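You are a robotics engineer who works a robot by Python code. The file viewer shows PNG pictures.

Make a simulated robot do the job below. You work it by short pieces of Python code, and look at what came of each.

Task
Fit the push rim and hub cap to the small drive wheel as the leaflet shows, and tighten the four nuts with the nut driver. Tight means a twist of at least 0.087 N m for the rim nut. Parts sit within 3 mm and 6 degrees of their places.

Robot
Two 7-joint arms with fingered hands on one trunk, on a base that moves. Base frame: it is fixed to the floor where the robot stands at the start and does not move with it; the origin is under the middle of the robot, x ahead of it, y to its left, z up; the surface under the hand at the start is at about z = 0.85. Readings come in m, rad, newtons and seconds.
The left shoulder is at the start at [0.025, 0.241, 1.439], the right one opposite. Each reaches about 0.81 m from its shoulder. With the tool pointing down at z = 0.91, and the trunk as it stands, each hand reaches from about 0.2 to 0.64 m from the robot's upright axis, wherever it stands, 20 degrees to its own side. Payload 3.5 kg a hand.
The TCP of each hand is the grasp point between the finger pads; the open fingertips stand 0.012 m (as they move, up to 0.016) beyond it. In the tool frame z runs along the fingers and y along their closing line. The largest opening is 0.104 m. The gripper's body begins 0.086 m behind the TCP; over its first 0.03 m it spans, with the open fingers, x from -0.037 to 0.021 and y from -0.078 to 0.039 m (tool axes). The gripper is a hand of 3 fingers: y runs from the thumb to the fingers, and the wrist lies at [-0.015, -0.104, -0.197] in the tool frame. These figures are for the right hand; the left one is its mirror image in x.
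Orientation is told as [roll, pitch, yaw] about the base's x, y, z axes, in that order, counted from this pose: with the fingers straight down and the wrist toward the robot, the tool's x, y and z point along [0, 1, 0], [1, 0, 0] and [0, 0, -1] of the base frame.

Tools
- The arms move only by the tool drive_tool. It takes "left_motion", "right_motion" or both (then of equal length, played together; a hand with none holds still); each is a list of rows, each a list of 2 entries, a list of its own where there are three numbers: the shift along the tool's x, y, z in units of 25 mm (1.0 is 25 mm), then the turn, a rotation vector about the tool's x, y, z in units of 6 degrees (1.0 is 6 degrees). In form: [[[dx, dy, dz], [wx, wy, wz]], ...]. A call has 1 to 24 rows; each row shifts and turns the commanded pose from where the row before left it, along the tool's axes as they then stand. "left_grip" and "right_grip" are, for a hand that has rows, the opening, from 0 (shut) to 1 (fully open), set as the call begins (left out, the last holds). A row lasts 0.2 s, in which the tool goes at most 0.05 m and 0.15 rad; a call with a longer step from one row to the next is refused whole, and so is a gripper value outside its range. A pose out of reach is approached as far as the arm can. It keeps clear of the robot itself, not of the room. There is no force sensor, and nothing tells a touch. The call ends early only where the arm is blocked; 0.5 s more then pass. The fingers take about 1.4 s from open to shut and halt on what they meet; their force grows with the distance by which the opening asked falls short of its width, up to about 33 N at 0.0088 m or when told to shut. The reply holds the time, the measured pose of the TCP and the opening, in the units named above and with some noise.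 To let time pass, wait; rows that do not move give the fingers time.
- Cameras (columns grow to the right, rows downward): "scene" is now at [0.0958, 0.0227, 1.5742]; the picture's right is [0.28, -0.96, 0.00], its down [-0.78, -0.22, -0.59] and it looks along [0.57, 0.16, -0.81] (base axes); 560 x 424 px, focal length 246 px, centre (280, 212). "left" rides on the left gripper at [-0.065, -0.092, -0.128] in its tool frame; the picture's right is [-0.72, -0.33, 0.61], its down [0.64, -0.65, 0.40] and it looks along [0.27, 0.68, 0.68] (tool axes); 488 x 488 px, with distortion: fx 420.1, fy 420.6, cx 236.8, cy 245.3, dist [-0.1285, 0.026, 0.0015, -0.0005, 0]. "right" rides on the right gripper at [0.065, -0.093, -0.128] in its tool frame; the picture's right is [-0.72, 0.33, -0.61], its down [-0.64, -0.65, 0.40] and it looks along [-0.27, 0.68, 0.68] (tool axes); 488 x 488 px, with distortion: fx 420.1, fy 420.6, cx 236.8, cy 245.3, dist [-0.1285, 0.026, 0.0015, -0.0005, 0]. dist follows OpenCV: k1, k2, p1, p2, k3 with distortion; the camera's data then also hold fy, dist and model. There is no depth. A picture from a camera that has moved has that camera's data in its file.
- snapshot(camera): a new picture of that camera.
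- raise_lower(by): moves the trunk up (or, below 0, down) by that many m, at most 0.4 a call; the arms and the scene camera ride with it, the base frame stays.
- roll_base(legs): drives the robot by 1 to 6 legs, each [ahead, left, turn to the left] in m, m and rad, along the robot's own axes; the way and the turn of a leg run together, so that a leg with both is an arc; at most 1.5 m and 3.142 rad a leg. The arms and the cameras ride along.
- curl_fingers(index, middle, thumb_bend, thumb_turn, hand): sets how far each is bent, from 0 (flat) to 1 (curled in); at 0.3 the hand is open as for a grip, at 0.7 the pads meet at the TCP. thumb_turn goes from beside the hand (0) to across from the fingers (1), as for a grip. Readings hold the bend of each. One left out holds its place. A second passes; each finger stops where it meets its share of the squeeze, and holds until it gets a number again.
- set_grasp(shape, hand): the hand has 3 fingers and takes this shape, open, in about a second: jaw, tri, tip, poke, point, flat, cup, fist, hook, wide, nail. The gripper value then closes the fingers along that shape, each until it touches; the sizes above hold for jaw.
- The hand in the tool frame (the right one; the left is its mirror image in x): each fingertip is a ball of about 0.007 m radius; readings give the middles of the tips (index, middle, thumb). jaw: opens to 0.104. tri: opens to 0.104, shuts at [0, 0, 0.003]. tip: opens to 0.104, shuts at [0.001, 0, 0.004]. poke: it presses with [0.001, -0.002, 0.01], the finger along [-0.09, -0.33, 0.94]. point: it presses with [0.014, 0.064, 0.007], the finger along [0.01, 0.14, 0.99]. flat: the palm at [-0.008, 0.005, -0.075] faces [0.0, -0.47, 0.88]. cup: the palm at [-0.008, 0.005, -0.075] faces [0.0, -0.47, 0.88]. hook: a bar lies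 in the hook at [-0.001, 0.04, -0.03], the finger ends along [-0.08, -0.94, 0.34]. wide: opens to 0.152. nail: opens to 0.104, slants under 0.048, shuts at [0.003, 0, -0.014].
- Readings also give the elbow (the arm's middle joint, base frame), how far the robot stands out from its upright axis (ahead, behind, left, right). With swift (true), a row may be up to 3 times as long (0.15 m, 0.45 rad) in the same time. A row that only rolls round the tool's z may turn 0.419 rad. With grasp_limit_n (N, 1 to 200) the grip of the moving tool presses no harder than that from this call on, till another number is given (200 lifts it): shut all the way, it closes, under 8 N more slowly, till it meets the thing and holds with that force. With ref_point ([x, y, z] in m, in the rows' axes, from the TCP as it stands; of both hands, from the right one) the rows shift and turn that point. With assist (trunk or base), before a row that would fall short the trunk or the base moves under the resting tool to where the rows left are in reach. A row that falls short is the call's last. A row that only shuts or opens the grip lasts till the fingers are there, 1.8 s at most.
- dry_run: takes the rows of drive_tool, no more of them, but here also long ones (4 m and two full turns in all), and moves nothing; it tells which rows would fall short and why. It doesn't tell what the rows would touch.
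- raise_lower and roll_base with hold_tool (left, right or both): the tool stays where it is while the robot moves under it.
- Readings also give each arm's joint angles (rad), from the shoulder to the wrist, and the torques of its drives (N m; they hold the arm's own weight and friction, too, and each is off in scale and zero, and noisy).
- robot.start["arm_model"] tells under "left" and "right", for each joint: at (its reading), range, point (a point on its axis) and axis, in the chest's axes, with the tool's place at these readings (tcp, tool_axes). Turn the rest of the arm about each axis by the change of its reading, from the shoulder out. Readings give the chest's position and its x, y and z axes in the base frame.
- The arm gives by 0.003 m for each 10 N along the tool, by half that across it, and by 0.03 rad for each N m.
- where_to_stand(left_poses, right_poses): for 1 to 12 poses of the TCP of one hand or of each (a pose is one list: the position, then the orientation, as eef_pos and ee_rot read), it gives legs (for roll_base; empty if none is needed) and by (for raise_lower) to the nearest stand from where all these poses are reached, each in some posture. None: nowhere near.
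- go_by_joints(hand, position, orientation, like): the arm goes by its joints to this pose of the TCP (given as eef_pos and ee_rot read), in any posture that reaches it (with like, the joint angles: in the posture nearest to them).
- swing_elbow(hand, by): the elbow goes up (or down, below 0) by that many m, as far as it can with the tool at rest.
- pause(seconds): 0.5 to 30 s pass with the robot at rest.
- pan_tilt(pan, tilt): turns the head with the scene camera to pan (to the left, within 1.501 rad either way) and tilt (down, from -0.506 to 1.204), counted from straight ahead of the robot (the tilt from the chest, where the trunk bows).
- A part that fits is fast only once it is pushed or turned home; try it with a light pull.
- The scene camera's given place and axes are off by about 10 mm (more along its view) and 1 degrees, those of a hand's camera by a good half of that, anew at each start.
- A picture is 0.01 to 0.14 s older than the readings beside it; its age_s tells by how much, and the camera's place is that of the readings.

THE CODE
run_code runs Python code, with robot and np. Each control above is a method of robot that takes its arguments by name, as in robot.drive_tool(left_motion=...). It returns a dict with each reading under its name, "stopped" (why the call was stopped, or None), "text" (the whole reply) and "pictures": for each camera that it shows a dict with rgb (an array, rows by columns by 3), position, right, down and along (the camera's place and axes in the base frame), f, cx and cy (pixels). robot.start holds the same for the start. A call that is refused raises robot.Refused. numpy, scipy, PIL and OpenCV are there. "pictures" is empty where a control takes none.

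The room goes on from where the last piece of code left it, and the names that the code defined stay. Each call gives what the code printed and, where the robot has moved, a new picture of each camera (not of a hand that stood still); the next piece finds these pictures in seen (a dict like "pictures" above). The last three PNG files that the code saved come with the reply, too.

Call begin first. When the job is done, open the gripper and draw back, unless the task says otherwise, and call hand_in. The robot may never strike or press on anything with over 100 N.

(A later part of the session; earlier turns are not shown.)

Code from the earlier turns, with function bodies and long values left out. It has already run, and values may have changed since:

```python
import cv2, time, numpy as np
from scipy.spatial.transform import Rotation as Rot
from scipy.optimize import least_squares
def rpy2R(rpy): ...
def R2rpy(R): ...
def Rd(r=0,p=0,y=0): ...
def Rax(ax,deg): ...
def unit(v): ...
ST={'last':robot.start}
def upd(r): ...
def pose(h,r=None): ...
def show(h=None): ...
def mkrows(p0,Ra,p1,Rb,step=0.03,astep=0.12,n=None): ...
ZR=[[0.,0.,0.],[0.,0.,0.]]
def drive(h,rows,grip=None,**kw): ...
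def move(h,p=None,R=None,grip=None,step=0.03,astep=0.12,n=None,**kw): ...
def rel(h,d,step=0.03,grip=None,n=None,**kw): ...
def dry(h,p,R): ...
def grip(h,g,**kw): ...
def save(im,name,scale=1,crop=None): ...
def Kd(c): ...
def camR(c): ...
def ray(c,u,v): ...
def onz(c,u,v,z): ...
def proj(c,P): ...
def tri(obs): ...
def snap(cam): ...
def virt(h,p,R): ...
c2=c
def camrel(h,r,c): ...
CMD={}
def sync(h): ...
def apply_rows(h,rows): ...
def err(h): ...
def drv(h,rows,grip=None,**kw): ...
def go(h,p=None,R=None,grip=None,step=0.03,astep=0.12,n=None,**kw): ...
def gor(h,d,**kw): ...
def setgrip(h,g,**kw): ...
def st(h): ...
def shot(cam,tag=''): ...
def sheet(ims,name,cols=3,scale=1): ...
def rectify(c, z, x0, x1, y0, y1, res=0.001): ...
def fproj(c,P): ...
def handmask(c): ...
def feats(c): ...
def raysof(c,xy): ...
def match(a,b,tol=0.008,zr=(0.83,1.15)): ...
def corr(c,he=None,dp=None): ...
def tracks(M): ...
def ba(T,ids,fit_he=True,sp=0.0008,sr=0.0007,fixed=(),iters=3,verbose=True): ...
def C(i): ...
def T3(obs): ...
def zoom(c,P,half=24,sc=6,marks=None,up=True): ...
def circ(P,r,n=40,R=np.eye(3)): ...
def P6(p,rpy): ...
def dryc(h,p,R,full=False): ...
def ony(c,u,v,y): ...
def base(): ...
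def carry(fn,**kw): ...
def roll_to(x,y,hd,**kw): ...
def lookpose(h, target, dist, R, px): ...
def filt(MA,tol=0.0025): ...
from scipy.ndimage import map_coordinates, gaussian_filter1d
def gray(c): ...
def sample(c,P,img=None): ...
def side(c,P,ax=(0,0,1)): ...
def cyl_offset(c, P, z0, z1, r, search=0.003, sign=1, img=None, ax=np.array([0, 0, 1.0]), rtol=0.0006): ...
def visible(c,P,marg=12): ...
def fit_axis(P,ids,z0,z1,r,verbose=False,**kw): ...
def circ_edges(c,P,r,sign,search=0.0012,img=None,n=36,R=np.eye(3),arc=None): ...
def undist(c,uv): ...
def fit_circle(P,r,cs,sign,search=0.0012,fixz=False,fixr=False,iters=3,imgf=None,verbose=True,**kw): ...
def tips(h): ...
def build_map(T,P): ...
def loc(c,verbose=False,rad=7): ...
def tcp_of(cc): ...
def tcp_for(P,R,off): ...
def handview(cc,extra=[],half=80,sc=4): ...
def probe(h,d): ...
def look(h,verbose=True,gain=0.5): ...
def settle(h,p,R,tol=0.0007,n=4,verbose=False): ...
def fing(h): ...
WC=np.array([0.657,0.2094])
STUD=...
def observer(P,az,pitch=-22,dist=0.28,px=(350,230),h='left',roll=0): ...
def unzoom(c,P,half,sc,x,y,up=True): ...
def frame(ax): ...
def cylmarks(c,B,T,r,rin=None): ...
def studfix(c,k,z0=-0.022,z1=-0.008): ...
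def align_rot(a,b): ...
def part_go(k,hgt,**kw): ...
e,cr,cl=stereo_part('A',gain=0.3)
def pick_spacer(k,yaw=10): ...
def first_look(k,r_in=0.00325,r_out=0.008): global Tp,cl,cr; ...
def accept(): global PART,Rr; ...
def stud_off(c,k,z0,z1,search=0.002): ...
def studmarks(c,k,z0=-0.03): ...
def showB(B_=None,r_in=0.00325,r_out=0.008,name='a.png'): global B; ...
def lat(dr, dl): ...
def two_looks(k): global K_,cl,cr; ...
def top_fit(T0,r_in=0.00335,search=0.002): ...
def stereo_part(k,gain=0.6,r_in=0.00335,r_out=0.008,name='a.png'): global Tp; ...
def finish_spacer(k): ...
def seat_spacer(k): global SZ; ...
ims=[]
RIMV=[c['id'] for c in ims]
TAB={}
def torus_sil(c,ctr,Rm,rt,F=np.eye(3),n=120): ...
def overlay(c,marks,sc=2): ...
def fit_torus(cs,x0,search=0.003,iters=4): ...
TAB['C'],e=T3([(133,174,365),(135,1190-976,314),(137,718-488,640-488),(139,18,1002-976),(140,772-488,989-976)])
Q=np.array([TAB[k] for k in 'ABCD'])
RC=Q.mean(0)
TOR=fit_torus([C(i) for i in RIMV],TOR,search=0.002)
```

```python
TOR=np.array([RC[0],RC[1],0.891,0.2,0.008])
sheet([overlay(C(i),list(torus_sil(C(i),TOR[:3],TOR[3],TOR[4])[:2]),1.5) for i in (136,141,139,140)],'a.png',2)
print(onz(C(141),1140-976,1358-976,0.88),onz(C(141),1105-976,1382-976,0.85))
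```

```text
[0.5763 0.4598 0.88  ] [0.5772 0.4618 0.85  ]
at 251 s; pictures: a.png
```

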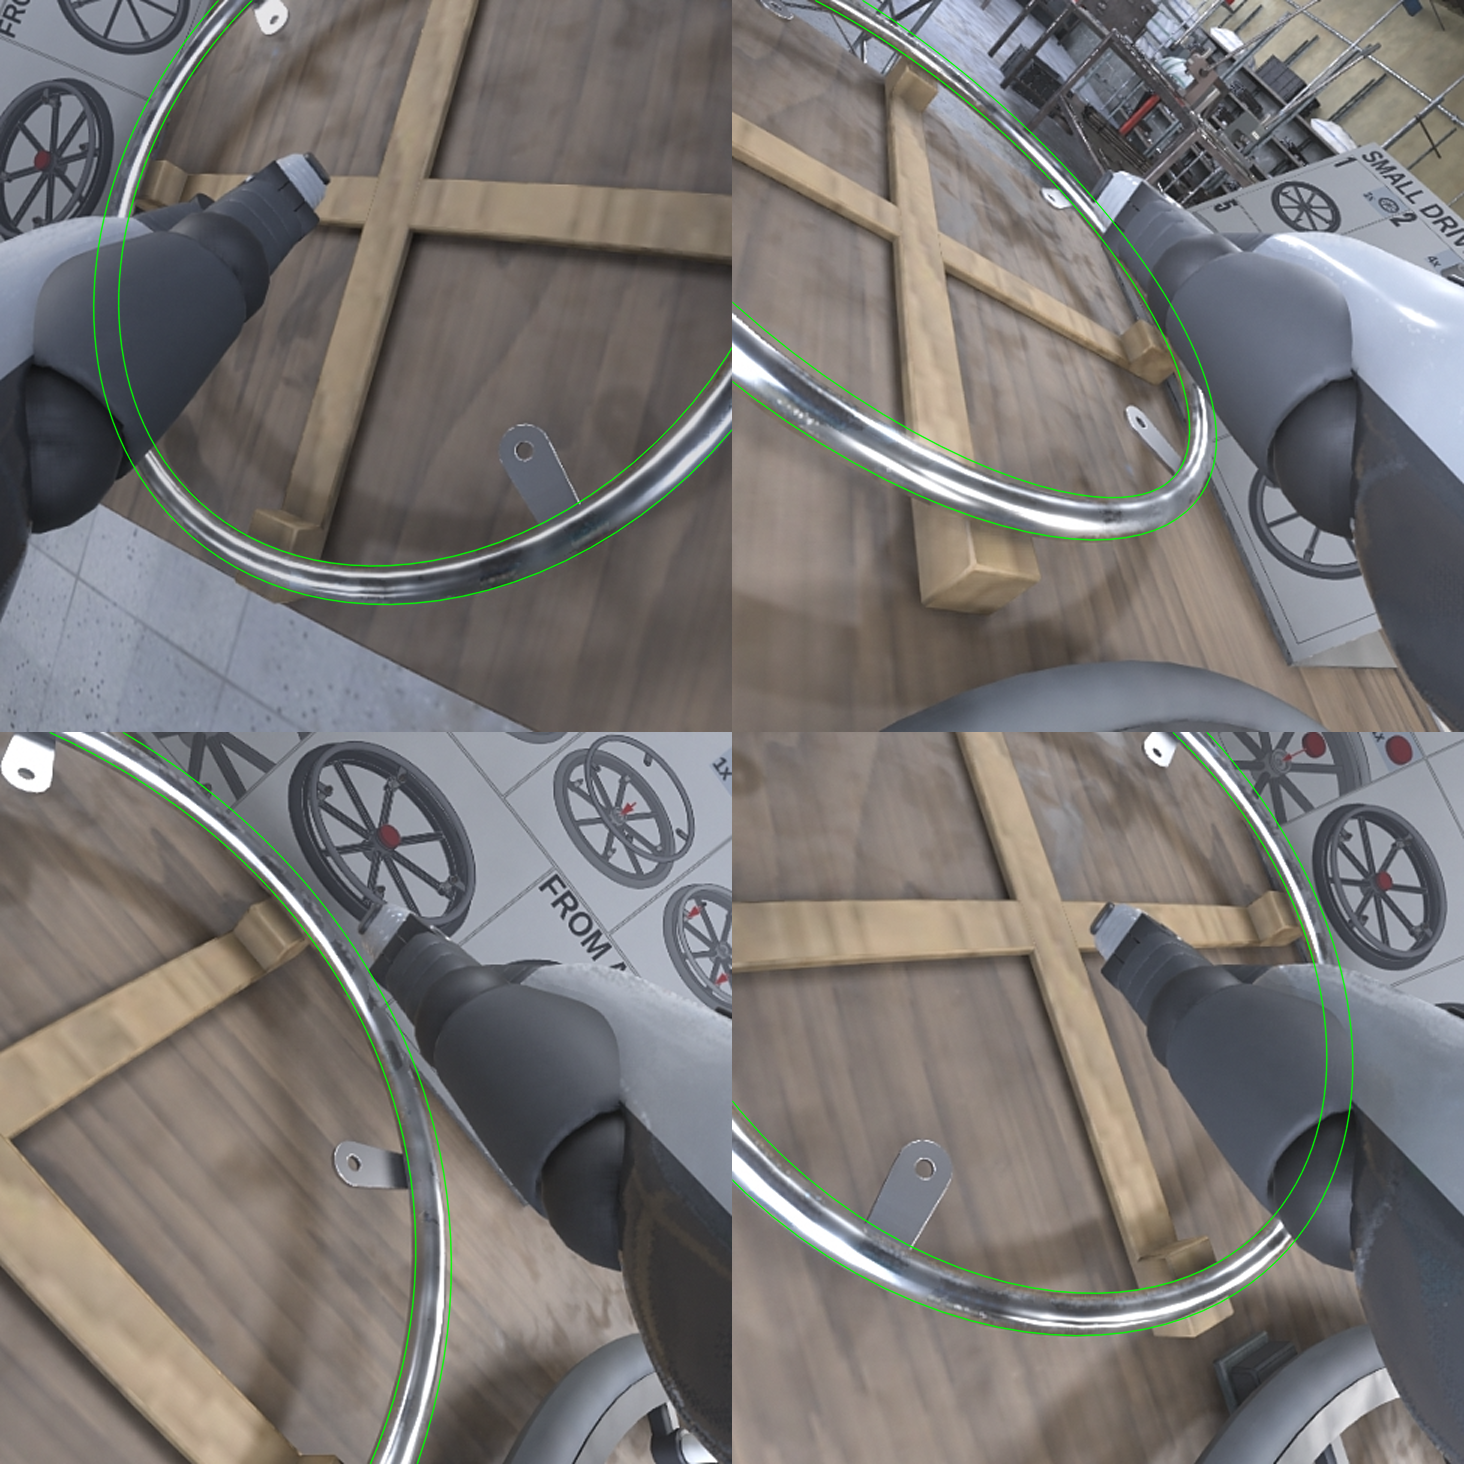

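```python
TOR=np.array([RC[0],RC[1],0.890,0.2,0.007])
BR=np.array([0.8173,0.4823,0.857]);BLf=np.array([0.7703,0.9075,0.853]);TRf=np.array([0.9142,0.4834,1.126])
nrm=unit(np.cross(BLf-BR,TRf-BR))
def onplane(c,u,v,P0,n):
    o,d=ray(c,u,v); return o+d*((P0-o)@n)/(d@n)
p3=onplane(corr(c2),293,222,BR,nrm); pf=onplane(corr(c2),297,338,BR,nrm); print(p3,pf,nrm)
go('right',[0.5,0.4,1.08],Rd(0,0,50))
upd(robot.set_grasp(shape='fist',hand='left'))
for tg in (p3,pf):
    R=Rd(0,-30,8); p=lookpose('left',tg,0.26,R,(350,230)); print(p,(p-BR)@nrm,dryc('left',p,R))
```

```text
[0.8651 0.6284 1.0329] [0.8182 0.7039 0.9252] [ 0.9359  0.1003 -0.3376]
[0.7618 0.6649 1.0691] -0.10527171534489341 every row is in reach
[0.7148 0.7404 0.9615] -0.10527171534489344 every row is in reach
at 253 s; pictures: scene, right, left
```

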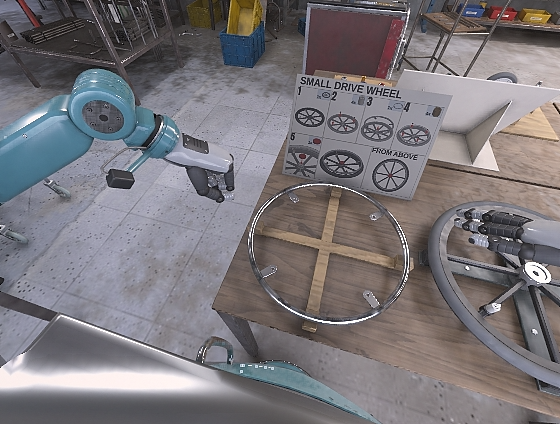

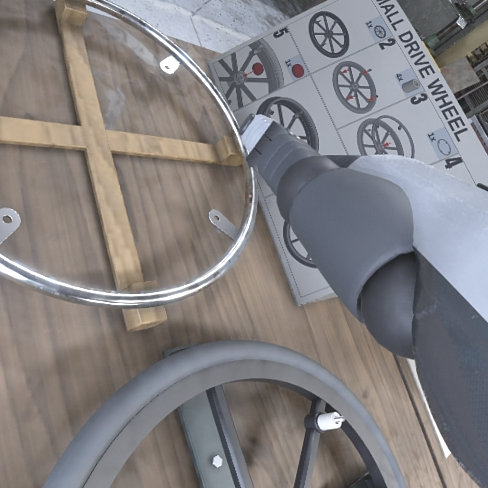

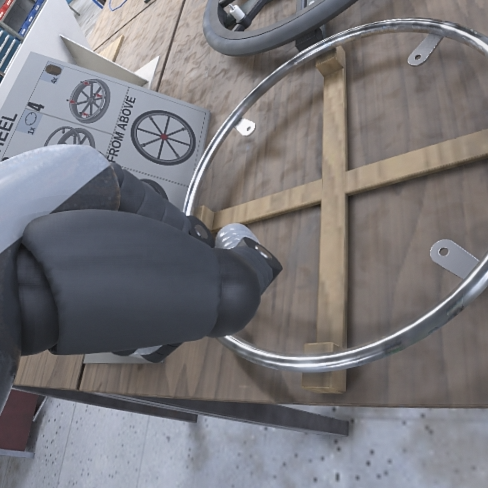

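```python
out=[]
for tg in (p3,pf):
    R=Rd(0,-30,8); p=lookpose('left',tg,0.235,R,(365,200)); go('left',p,R); c=look('left')
    out.append(zoom(c,tg,half=115,sc=3,marks=[]))
go('left',[0.55,0.85,1.05],Rd(0,0,-40))
sheet(out,'a.png',2)
```

```text
look left 142 n 52 true [0.78   0.6861 1.0534] true-cmd mm [1.03 0.67 0.62] deg [-0.03 -0.05 -0.25]
look left 143 n 33 true [0.7307 0.7614 0.9448] true-cmd mm [-1.31  0.43 -0.32] deg [-0.23 -0.13 -0.29]
at 260 s; pictures: scene, left, a.png
```

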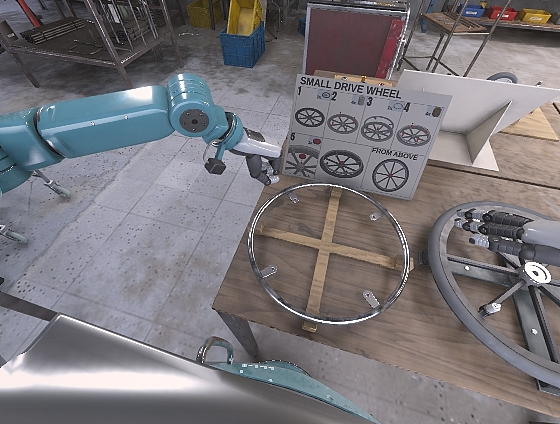

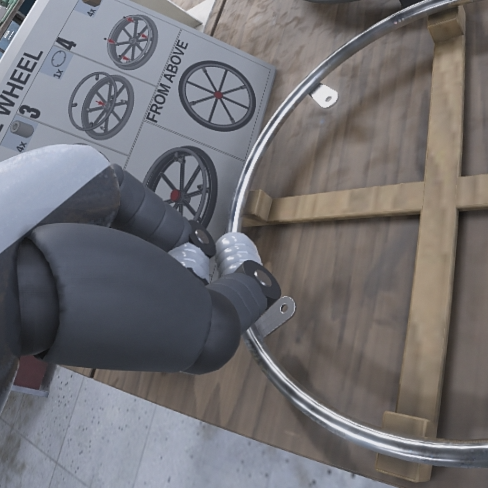

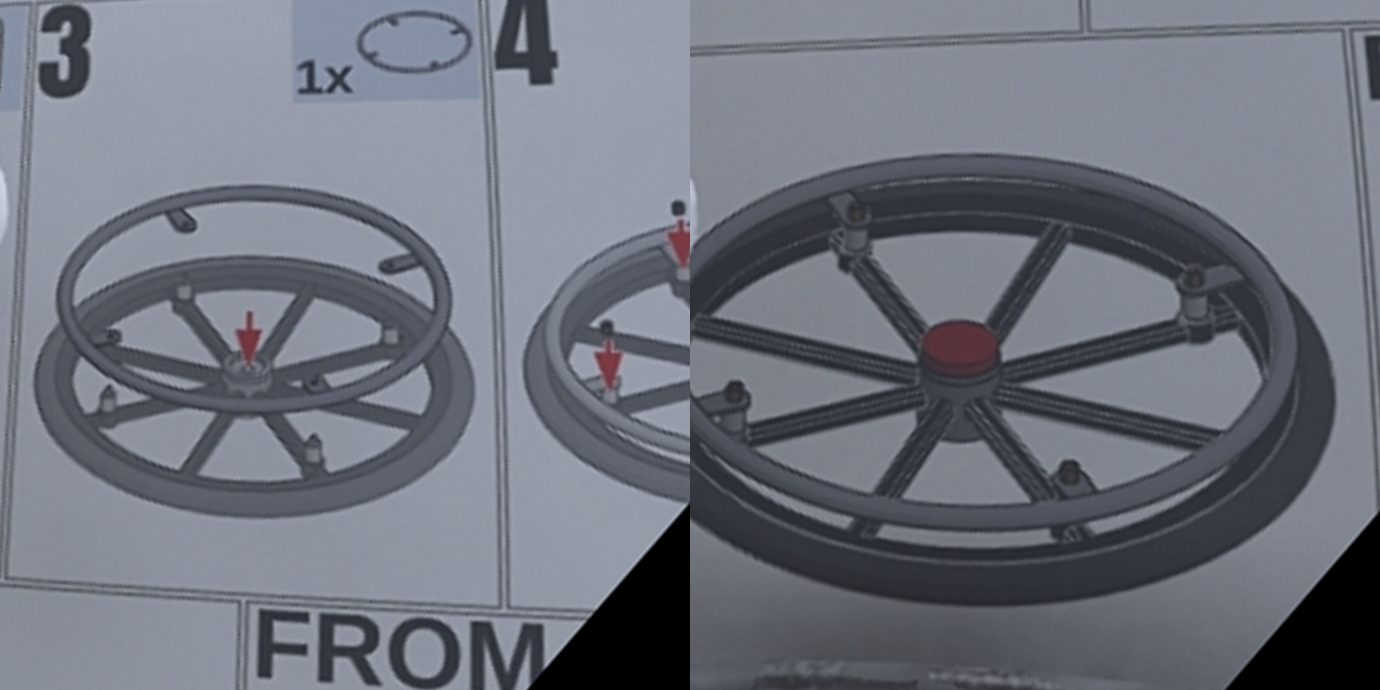

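```python
def er(a): return np.array([np.cos(np.radians(a)),np.sin(np.radians(a)),0])
def ringgrip(ctr,th,z):
    R=Rd(0,0,th-180 if th>0 else th+180); G=np.r_[ctr[:2],z]+0.2*er(th); return tcp_for(G,R,[0,0,0.0036]),R
upd(robot.set_grasp(shape='tri',hand='left')); upd(robot.set_grasp(shape='tri',hand='right'))
for thL in (111,84):
    pL,RL=ringgrip(RC,thL,0.889); pR,RR=ringgrip(RC,thL-180,0.889)
    print(thL,pL,pR); print(dryc('left',pL,RL)); print(dryc('right',pR,RR))
    print(' up',dryc('left',pL+[0.05,0,0.1],RL),dryc('right',pR+[0.05,0,0.1],RR))
    for h,p,R in (('left',pL,RL),('right',pR,RR)):
        print(h,{k:proj(virt(h,p,R),TAB[k])[0].round().tolist() for k in 'ABCD'})
show()
```

```text
111 [0.489  0.868  0.8926] [0.6324 0.4945 0.8926]
every row is in reach
every row is in reach
 up every row is in reach every row is in reach
left {'A': [257.0, -39.0], 'B': [83.0, 121.0], 'C': [57.0, 319.0], 'D': [343.0, 122.0]}
right {'A': [98.0, 26.0], 'B': [354.0, 339.0], 'C': [416.0, 190.0], 'D': [274.0, 3.0]}
84 [0.5816 0.8801 0.8926] [0.5398 0.4823 0.8926]
every row is in reach
every row is in reach
 up every row is in reach every row is in reach
left {'A': [196.0, -5.0], 'B': [54.0, 184.0], 'C': [113.0, 337.0], 'D': [368.0, 9.0]}
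right {'A': [122.0, 137.0], 'B': [411.0, 321.0], 'C': [386.0, 127.0], 'D': [212.0, -29.0]}
left p [0.5475 0.8486 1.048 ] rpy [  0.1   0.3 -39.8] gap 0.1007 q [1.216, 0.888, -1.288, 1.922, 1.196, -0.99, 0.202] t 262.0
right p [0.4988 0.3985 1.0809] rpy [-0.1  0.1 50.4] gap 0.1 q [0.552, 1.473, -0.602, 2.285, 1.426, -0.906, 0.017] t 262.0
at 262 s; pictures: scene, right, left
```

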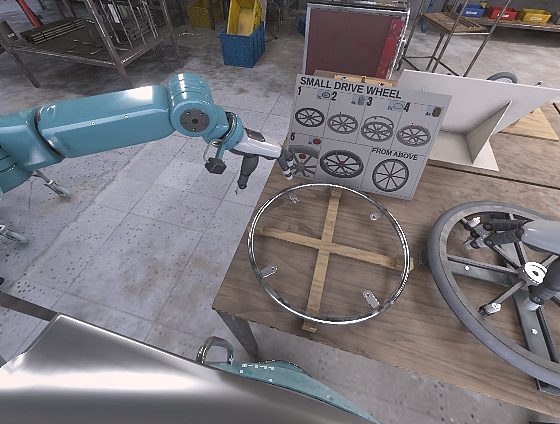

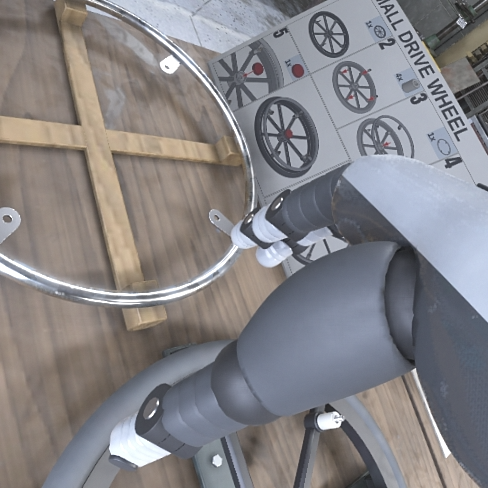

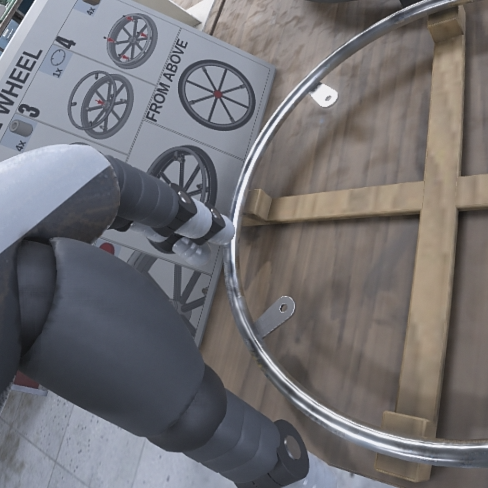

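```python
def ringgrip(ctr,th,z,pitch=-12):
    R=Rd(0,pitch,th-180 if th>0 else th+180); G=np.r_[ctr[:2],z]+0.2*er(th); return tcp_for(G,R,[0,-0.0005,0.0026]),R
pL,RL=ringgrip(RC,112,0.890); pR,RR=ringgrip(RC,112-180,0.890)
for h,p,R in (('left',pL,RL),('right',pR,RR)):
    print(h,dryc(h,p,R),{k:proj(virt(h,p,R),TAB[k])[0].round().tolist() for k in 'ABCD'})
go('left',pL+[0,0,0.08],RL,grip=0.4); go('right',pR+[0,0,0.1],RR,grip=0.4)
go('left',pL+[0,0,0.03],RL); look('left',gain=0.8); go('right',pR+[0,0,0.03],RR); look('right',gain=0.8)
a=settle('left',pL,RL,tol=0.001,n=3); b=settle('right',pR,RR,tol=0.001,n=3)
sheet([overlay(c,list(torus_sil(c,TOR[:3],TOR[3],TOR[4])[:2])+[circ(TAB[k],0.004) for k in TAB],1.5) for c in (a,b)],'a.png',2); show()
```

```text
left every row is in reach {'A': [301.0, 14.0], 'B': [137.0, 158.0], 'C': [85.0, 332.0], 'D': [356.0, 145.0]}
right right hand would fall short: row 16 (row 16: the arm is stretched; short by 0.007 m and 0.035 rad; the last pose is in reach with the trunk moved by -0.1 m; with assist the robot looks for a place from which the rows are in reach) {'A': [77.0, 56.0], 'B': [333.0, 349.0], 'C': [369.0, 223.0], 'D': [229.0, 57.0]}
look left 144 n 1 true [0.4853 0.8648 0.9237] true-cmd mm [-0.45 -1.92  1.08] deg [-0.    0.19  0.2 ]
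look right 145 n 7 true [0.6337 0.4968 0.9221] true-cmd mm [-1.99  1.02 -0.51] deg [-0.    0.05  0.34]
settled left tries 2 err mm [ 0.24 -0.69  0.16] n 0
!! ['right hand out of reach, approached as far as the arm can: row 2 (row 2: the arm is stretched; short by 0.01 m and 0.0 rad)'] [-3.2591  0.2484 20.4529] [-0.0975  0.0209  0.197 ]
!! ['right hand out of reach, approached as far as the arm can: row 1 (row 1: the arm is stretched; short by 0.005 m and 0.0 rad)'] [-3.8591 -0.5516 19.3529] [-0.1506 -0.0006  0.197 ]
!! ['right hand out of reach, approached as far as the arm can: row 1 (row 1: the arm is stretched; short by 0.01 m and 0.0 rad)'] [-4.4591 -1.2516 17.2529] [-0.0975  0.0208  0.3116]
settled right tries 3 err mm [-4.22 -0.82 18.13] n 5
left p [0.4871 0.8671 0.8914] rpy [  0.  -11.9 -67.8] gap 0.0417 q [0.784, 0.937, -1.258, 1.621, 1.88, -0.634, -1.141] t 271.3
right p [0.6312 0.4945 0.9099] rpy [  0.1 -11.9 112.3] gap 0.0411 q [1.154, 0.232, -0.853, 0.162, 1.688, -1.599, -2.089] t 271.3
at 271 s; pictures: scene, right, left, a.png
```

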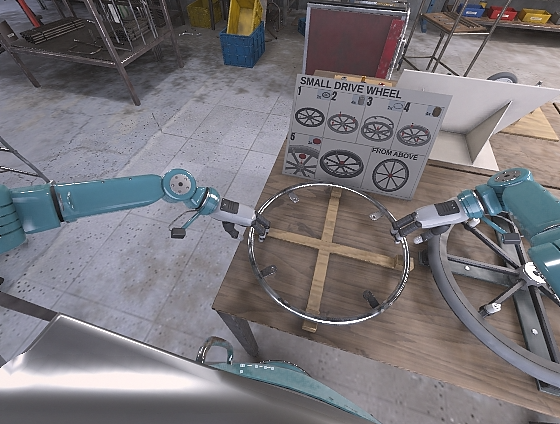

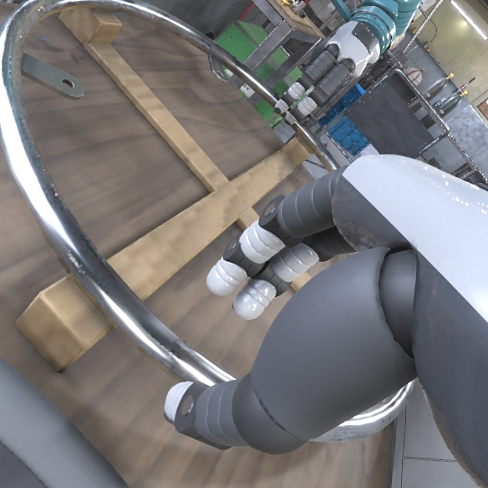

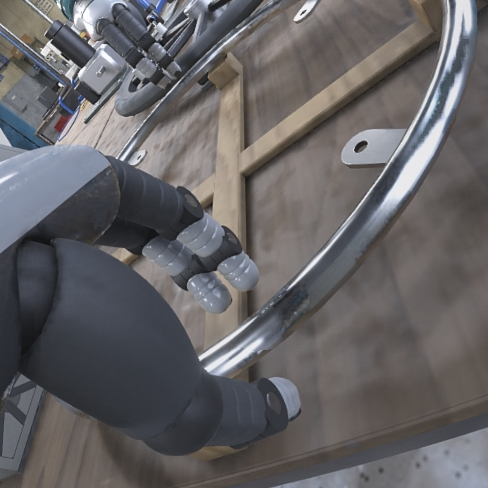

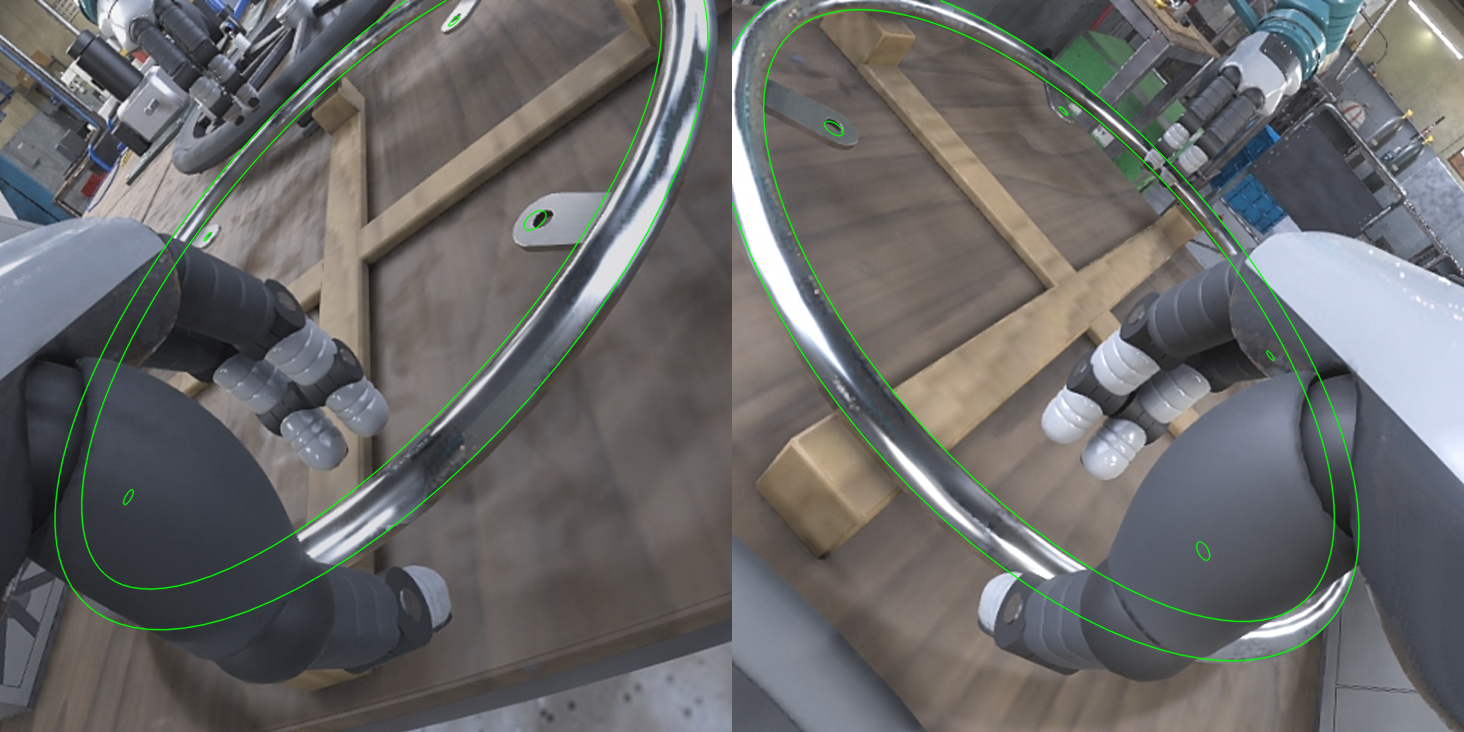

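```python
gor('left',[0,0,0.13]); gor('right',[-0.03,0,0.13])
go('right',[0.55,0.48,1.06],Rd(0,-12,100)); go('left',[0.46,0.88,1.06],Rd(0,-12,-68))
r=roll_to(0.118,0.50,22); show()
r=carry(robot.raise_lower,by=-0.04); show()
for h,p,R in (('left',pL,RL),('right',pR,RR)):
    print(h,dryc(h,p,R),'|',dryc(h,p+0.05*er(22)+[0,0,0.03],R),'|',dryc(h,p+0.07*er(22)+[0,0,0.03],R),'|',dryc(h,p+0.05*er(22)+[0,0,0.1],R))
```

```text
base [0.1154 0.5046 0.376 ] chest [0.1331, 0.5111, 1.3185]
left p [0.4047 0.8294 1.0608] rpy [  0.1 -12.  -53.6] gap 0.0417 q [1.056, 1.229, -1.203, 2.042, 1.887, -0.799, -0.777] t 278.3
right p [0.5902 0.4653 1.0629] rpy [  0.1 -11.8 114.4] gap 0.0411 q [0.826, 0.892, -0.702, 1.66, 1.869, -1.386, -1.101] t 278.3
base [0.1154 0.5045 0.376 ] chest [0.1412, 0.513, 1.2797]
left p [0.405  0.8305 1.0222] rpy [  0.1 -11.9 -53.6] gap 0.0417 q [0.658, 1.138, -0.695, 2.07, 1.738, -0.981, -0.707] t 279.5
right p [0.5906 0.465  1.0222] rpy [  0.  -11.9 114.4] gap 0.0411 q [0.707, 0.798, -0.471, 1.7, 1.749, -1.515, -1.056] t 279.5
left every row is in reach | every row is in reach | every row is in reach | every row is in reach
right every row is in reach | every row is in reach | every row is in reach | every row is in reach
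at 280 s; pictures: scene, right, left
```

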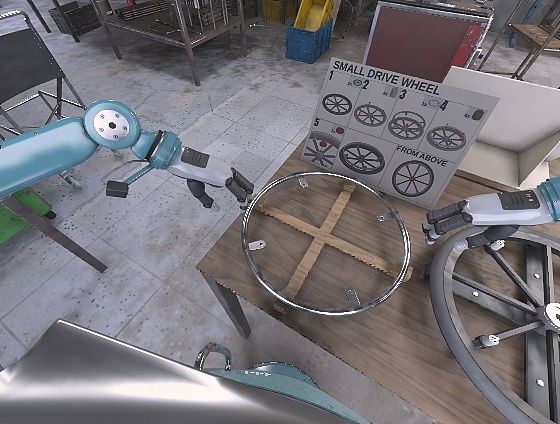

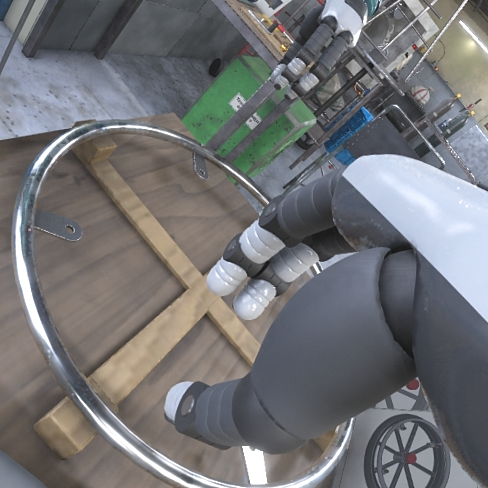

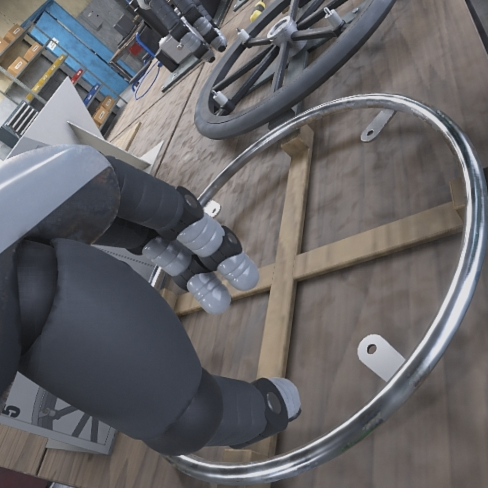

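```python
go('left',pL+[0,0,0.07],RL); go('right',pR+[0,0,0.08],RR)
go('left',pL+[0,0,0.025],RL); look('left',gain=0.9); go('right',pR+[0,0,0.025],RR); look('right',gain=0.9)
a=settle('left',pL,RL,tol=0.001,n=3); b=settle('right',pR,RR,tol=0.001,n=3)
sheet([overlay(c,list(torus_sil(c,TOR[:3],TOR[3],TOR[4])[:2])+[circ(TAB[k],0.004) for k in TAB],1.5) for c in (a,b)],'a.png',2); show(); print(ST['last']['left_elbow'],ST['last']['right_elbow'])
```

```text
look left 151 n 2 true [0.4853 0.865  0.9154] true-cmd mm [-0.49 -1.72 -2.27] deg [-0.09  0.2   0.18]
look right 152 n 2 true [0.6379 0.4976 0.9156] true-cmd mm [ 2.22  1.86 -2.07] deg [-0.35  0.12  0.25]
settled left tries 1 err mm [ 0.14 -0.64 -0.61] n 0
settled right tries 3 err mm [-0.49  1.08 -0.67] n 2
left p [0.4874 0.8659 0.8926] rpy [  0.3 -12.  -68. ] gap 0.0417 q [0.785, 0.674, -0.796, 1.243, 1.765, -1.26, -1.405] t 288.1
right p [0.6338 0.4972 0.8913] rpy [ -0.1 -11.9 112. ] gap 0.0411 q [0.709, 0.572, -0.576, 1.222, 1.599, -1.398, -1.401] t 288.1
[0.1726, 0.9705, 1.103] [0.4665, 0.2234, 1.0802]
at 288 s; pictures: scene, right, left, a.png
```

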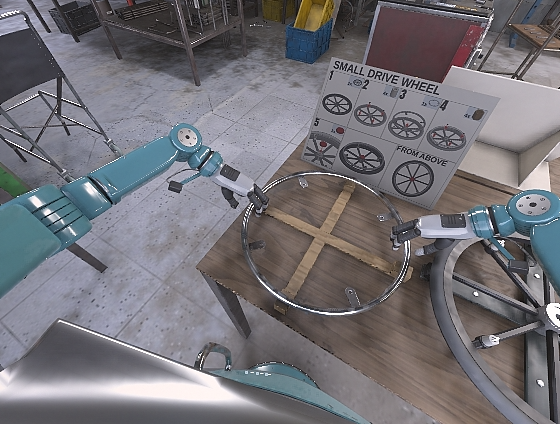

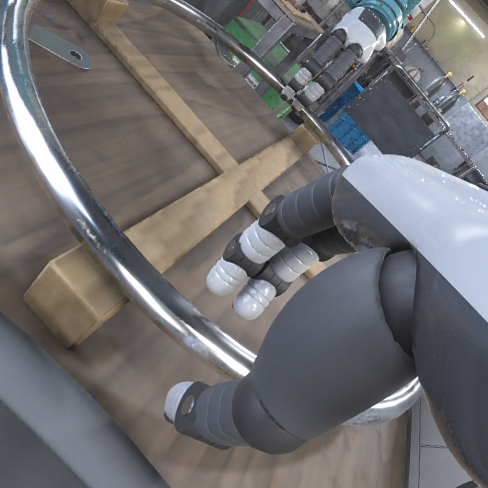

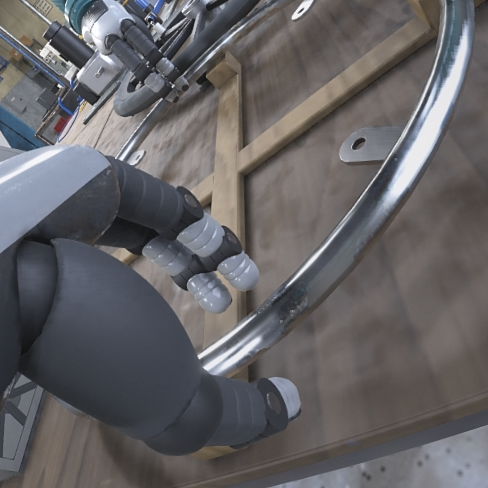

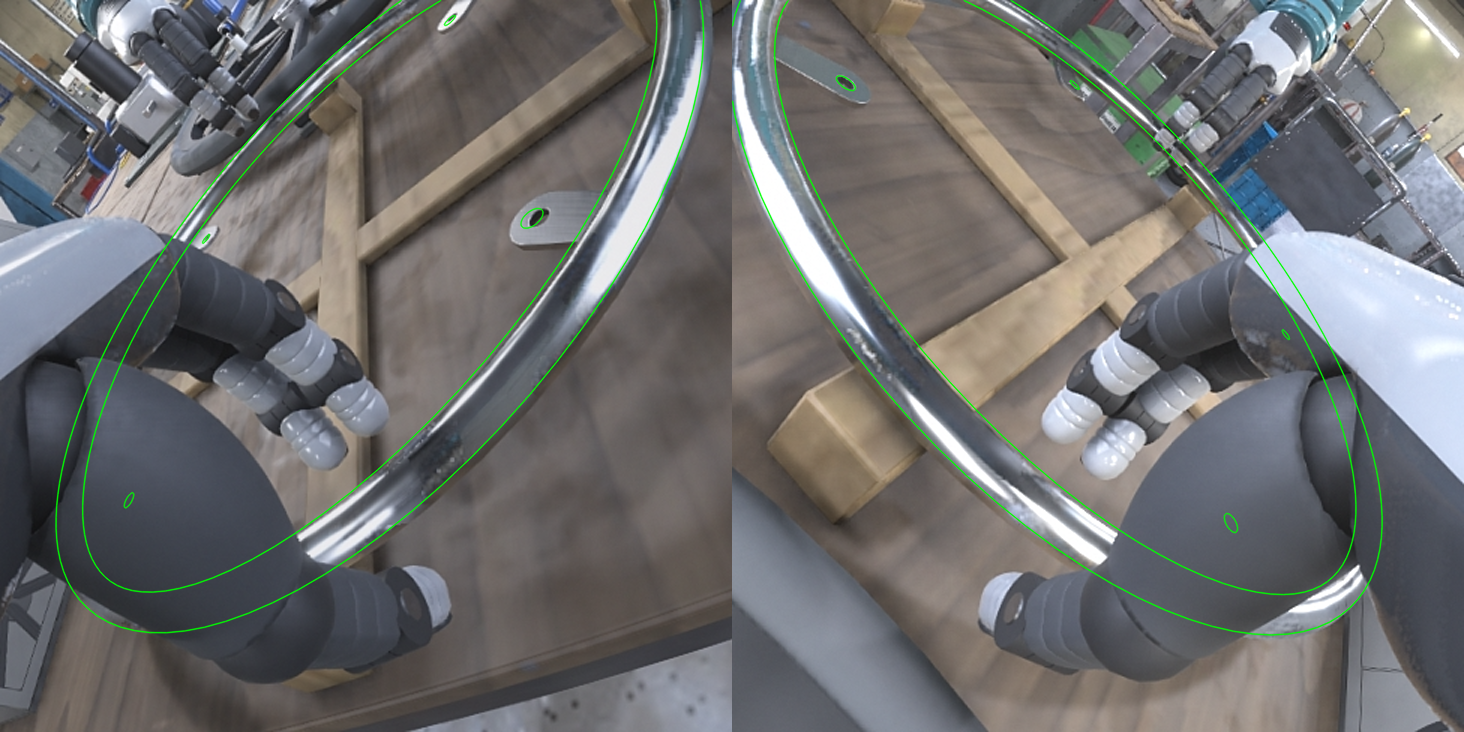

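```python
lib9=r'''
def drv2(rl,rr,gl=None,gr=None,**kw):
    for i in range(0,len(rl),24):
        a=dict(left_motion=rl[i:i+24],right_motion=rr[i:i+24])
        if gl is not None: a['left_grip']=float(gl)
        if gr is not None: a['right_grip']=float(gr)
        r=upd(robot.drive_tool(**a,**kw)); apply_rows('left',a['left_motion']); apply_rows('right',a['right_motion'])
        if r.get('stopped') or 'short' in r['text']:
            print('!!',[l for l in r['text'].split('\n') if 'short' in l or 'stop' in l.lower()]); sync('left');sync('right'); ST['bad']=True; break
    return r
def both(d=(0,0,0),rv=(0,0,0),about=None,step=0.015,n=None,**kw):
    d=np.array(d,float); rv=np.radians(np.array(rv,float))
    if about is None: about=(CMD['left'][0]+CMD['right'][0])/2
    if n is None: n=int(max(1,np.ceil(np.linalg.norm(d)/step),np.ceil(np.linalg.norm(rv)/0.04)))
    rows={}
    for h in('left','right'):
        p0,Ra=CMD[h]; pp,Rp=p0,Ra; rows[h]=[]
        for i in range(1,n+1):
            Q=Rot.from_rotvec(rv*i/n).as_matrix(); p=about+Q@(p0-about)+d*i/n; R=Q@Ra
            rows[h]+=mkrows(pp,Rp,p,R,n=1); pp,Rp=p,R
    return drv2(rows['left'],rows['right'],**kw)
'''
open('lib9.py','w').write(lib9); exec(lib9)
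gor('left',[0,0,-0.001]); gor('right',[0,0,-0.001])
drv2([ZR],[ZR],0.0,0.0,grasp_limit_n=20); fing('left'); fing('right')
a0=look('left',gain=0); b0=look('right',gain=0)
both([0,0,0.03],step=0.008); fing('left'); fing('right')
a=look('left',gain=0); b=look('right',gain=0)
sheet([overlay(c,list(torus_sil(c,TOR[:3]+dz,TOR[3],TOR[4])[:2])+[circ(TAB[k]+dz,0.004) for k in TAB],1.4) for c,dz in ((a0,0),(b0,0),(a,np.array([0,0,0.03])),(b,np.array([0,0,0.03])))],'a.png',2); st('left'); st('right')
```

```text
left gap 0.0135 bend [0.64, 0.64, 0.66, 1.0] tips [[-8.8, 15.0, 4.2], [9.6, 14.6, 4.6], [-0.4, -10.9, 1.8]]
right gap 0.0095 bend [0.65, 0.66, 0.66, 1.0] tips [[9.9, 12.1, 4.7], [-10.6, 12.9, 4.1], [-0.6, -12.5, 3.2]]
look left 157 n 0 true [0.4861 0.8678 0.8899] true-cmd mm [ 0.3   1.3  -1.58] deg [ 0.2  -0.1   0.03]
look right 158 n 0 true [0.6356 0.4957 0.8927] true-cmd mm [ 0.09 -0.48  1.34] deg [-0.08  0.02  0.02]
left gap 0.013 bend [0.64, 0.64, 0.67, 1.0] tips [[-8.8, 15.0, 4.2], [9.6, 14.6, 4.6], [-0.4, -10.9, 1.8]]
right gap 0.0094 bend [0.65, 0.66, 0.66, 1.0] tips [[8.0, 12.1, 5.1], [-10.6, 12.9, 4.1], [-0.6, -12.5, 3.2]]
look left 159 n 1 true [0.4842 0.8678 0.9226] true-cmd mm [-1.59  1.3   1.16] deg [ 0.19 -0.03  0.05]
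look right 160 n 1 true [0.6354 0.4952 0.923 ] true-cmd mm [-0.06 -0.91  1.64] deg [0.06 0.02 0.14]
left cmd [0.4858 0.8665 0.9214] [  0.1 -12.  -68. ] err mm [-1.9  1.1  0.9] deg [ 0.12 -0.04  0.1 ] gap 0.013 t 292.7
right cmd [0.6355 0.4961 0.9214] [  0. -12. 112.] err mm [-0.6 -1.2  1.6] deg [-0.05 -0.08  0.13] gap 0.0094 t 292.7
at 293 s; pictures: scene, right, left, a.png
```

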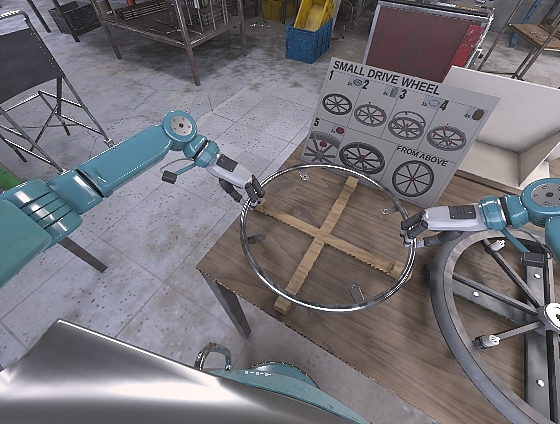

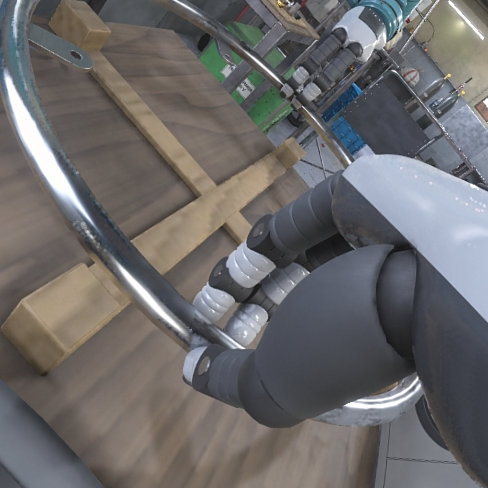

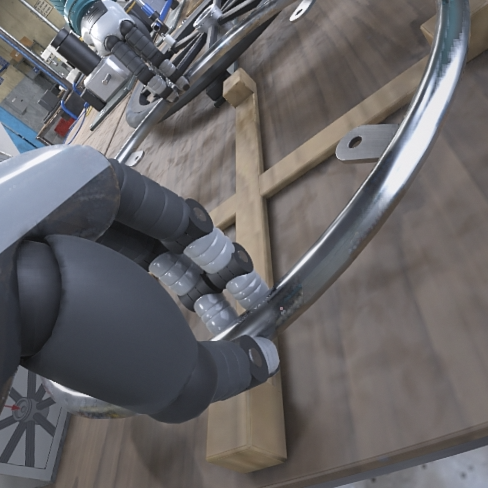

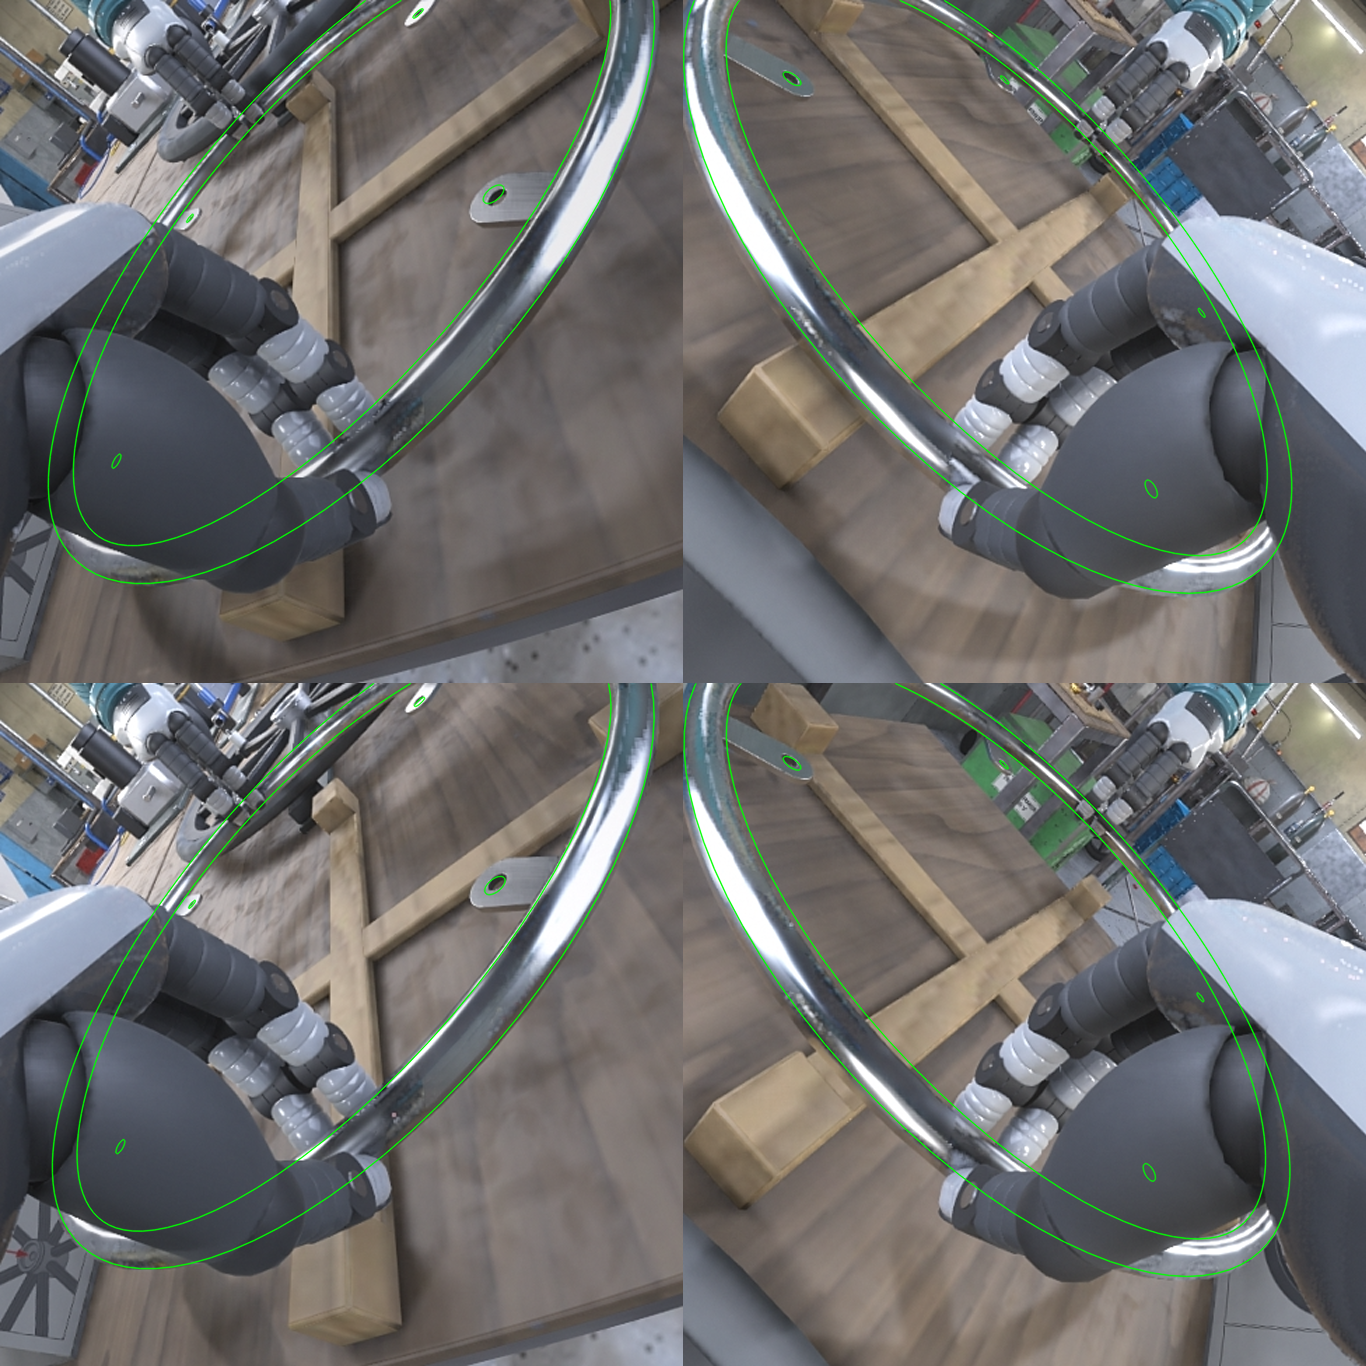

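```python
both([0,0,0.08],step=0.015)
r=roll_to(0.175,0.0146,np.degrees(base()[2])); show(); fing('left'); fing('right')
a=look('left',gain=0.5); b=look('right',gain=0.5)
```

```text
base [0.1756 0.0118 0.377 ] chest [0.2013, 0.0239, 1.2795]
left p [0.5455 0.3776 1.0016] rpy [  0.2 -12.  -68.1] gap 0.0133 q [0.913, 0.784, -0.757, 1.477, 1.815, -1.358, -1.147] t 297.3
right p [0.6933 0.004  1.0032] rpy [  0.1 -11.9 112. ] gap 0.0097 q [0.813, 0.656, -0.52, 1.459, 1.656, -1.522, -1.127] t 297.3
left gap 0.0133 bend [0.64, 0.64, 0.67, 1.0] tips [[-8.1, 14.8, 4.5], [9.6, 14.6, 4.6], [0.5, -10.4, 1.5]]
right gap 0.0097 bend [0.65, 0.66, 0.66, 1.0] tips [[8.0, 12.1, 5.1], [-10.6, 12.9, 4.1], [-1.4, -13.0, 3.3]]
look left 161 n 13 true [0.545  0.3768 1.0012] true-cmd mm [-0.47 -0.83 -0.38] deg [ 0.09  0.05 -0.05]
look right 162 n 2 true [0.6942 0.0047 1.0028] true-cmd mm [ 0.86  0.74 -0.44] deg [ 0.07  0.12 -0.08]
at 297 s; pictures: scene, right, left
```

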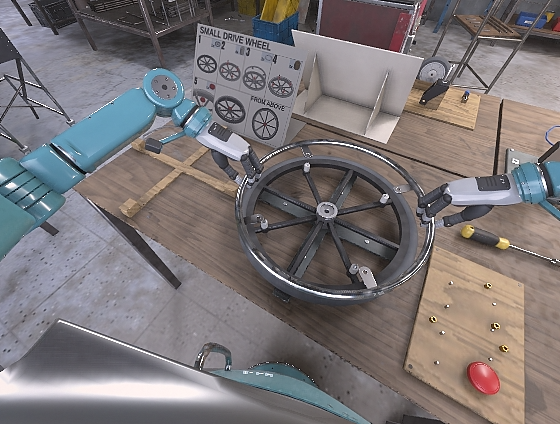

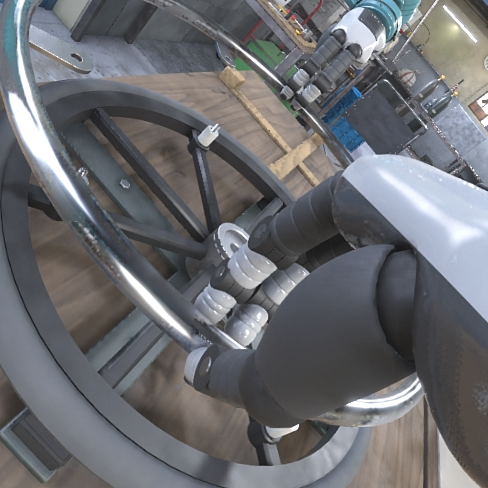

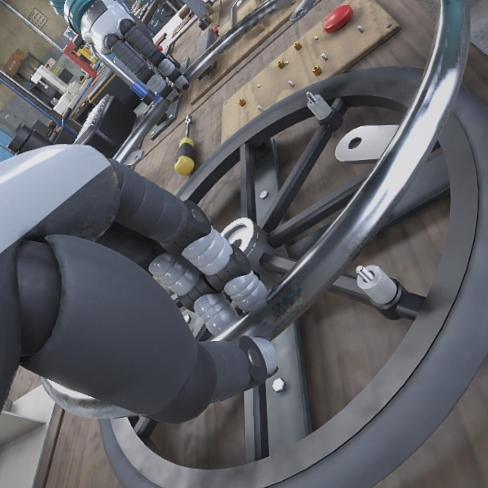

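```python
def mid(): return (CMD['left'][0]+CMD['right'][0])/2
def hd(): 
    d=CMD['left'][0]-CMD['right'][0]; return np.degrees(np.arctan2(d[1],d[0]))
print(mid(),hd())
both(np.r_[WC-mid()[:2],-0.02],[0,0,112-hd()]); both([0,0,0.952-mid()[2]],step=0.01)
VIS={'left':'DAB','right':'AD'}
def rimlook(name='a.png',ztab=None):
    global cl,cr
    cl=look('left',gain=0.3); cr=look('right',gain=0.3); out=[]
    for c in (cl,cr):
        for k in VIS[c['cam']]:
            d=np.linalg.norm(STUD[k]-c['position']); sc=int(round(d*30)); half=210//sc
            im=zoom(c,STUD[k],half=half,sc=sc,marks=[circ(STUD[k]-[0,0,0.01],0.008),STUD[k]]); out.append(cv2.copyMakeBorder(im,0,420-im.shape[0],0,420-im.shape[1],0)); ZM[c['cam'],k]=c['_A'].copy()
    sheet(out,name,3)
ZM={}
rimlook(); show()
```

```text
[0.6194 0.1907 1.0022] 111.69020678997889
look left 163 n 0 true [0.5829 0.3942 0.9511] true-cmd mm [ 1.08 -1.22 -0.05] deg [0.34 0.09 0.25]
look right 164 n 1 true [0.7317 0.023  0.9525] true-cmd mm [-0.48 -0.38 -0.29] deg [-0.02  0.14 -0.05]
left p [0.583  0.3938 0.9508] rpy [  0.3 -11.7 -67.5] gap 0.0134 q [0.953, 0.627, -0.784, 1.138, 1.765, -1.375, -1.349] t 300.1
right p [0.7318 0.0235 0.953 ] rpy [  0.2 -11.9 112.2] gap 0.0089 q [0.899, 0.513, -0.576, 1.103, 1.588, -1.506, -1.353] t 300.1
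at 300 s; pictures: scene, right, left, a.png
```

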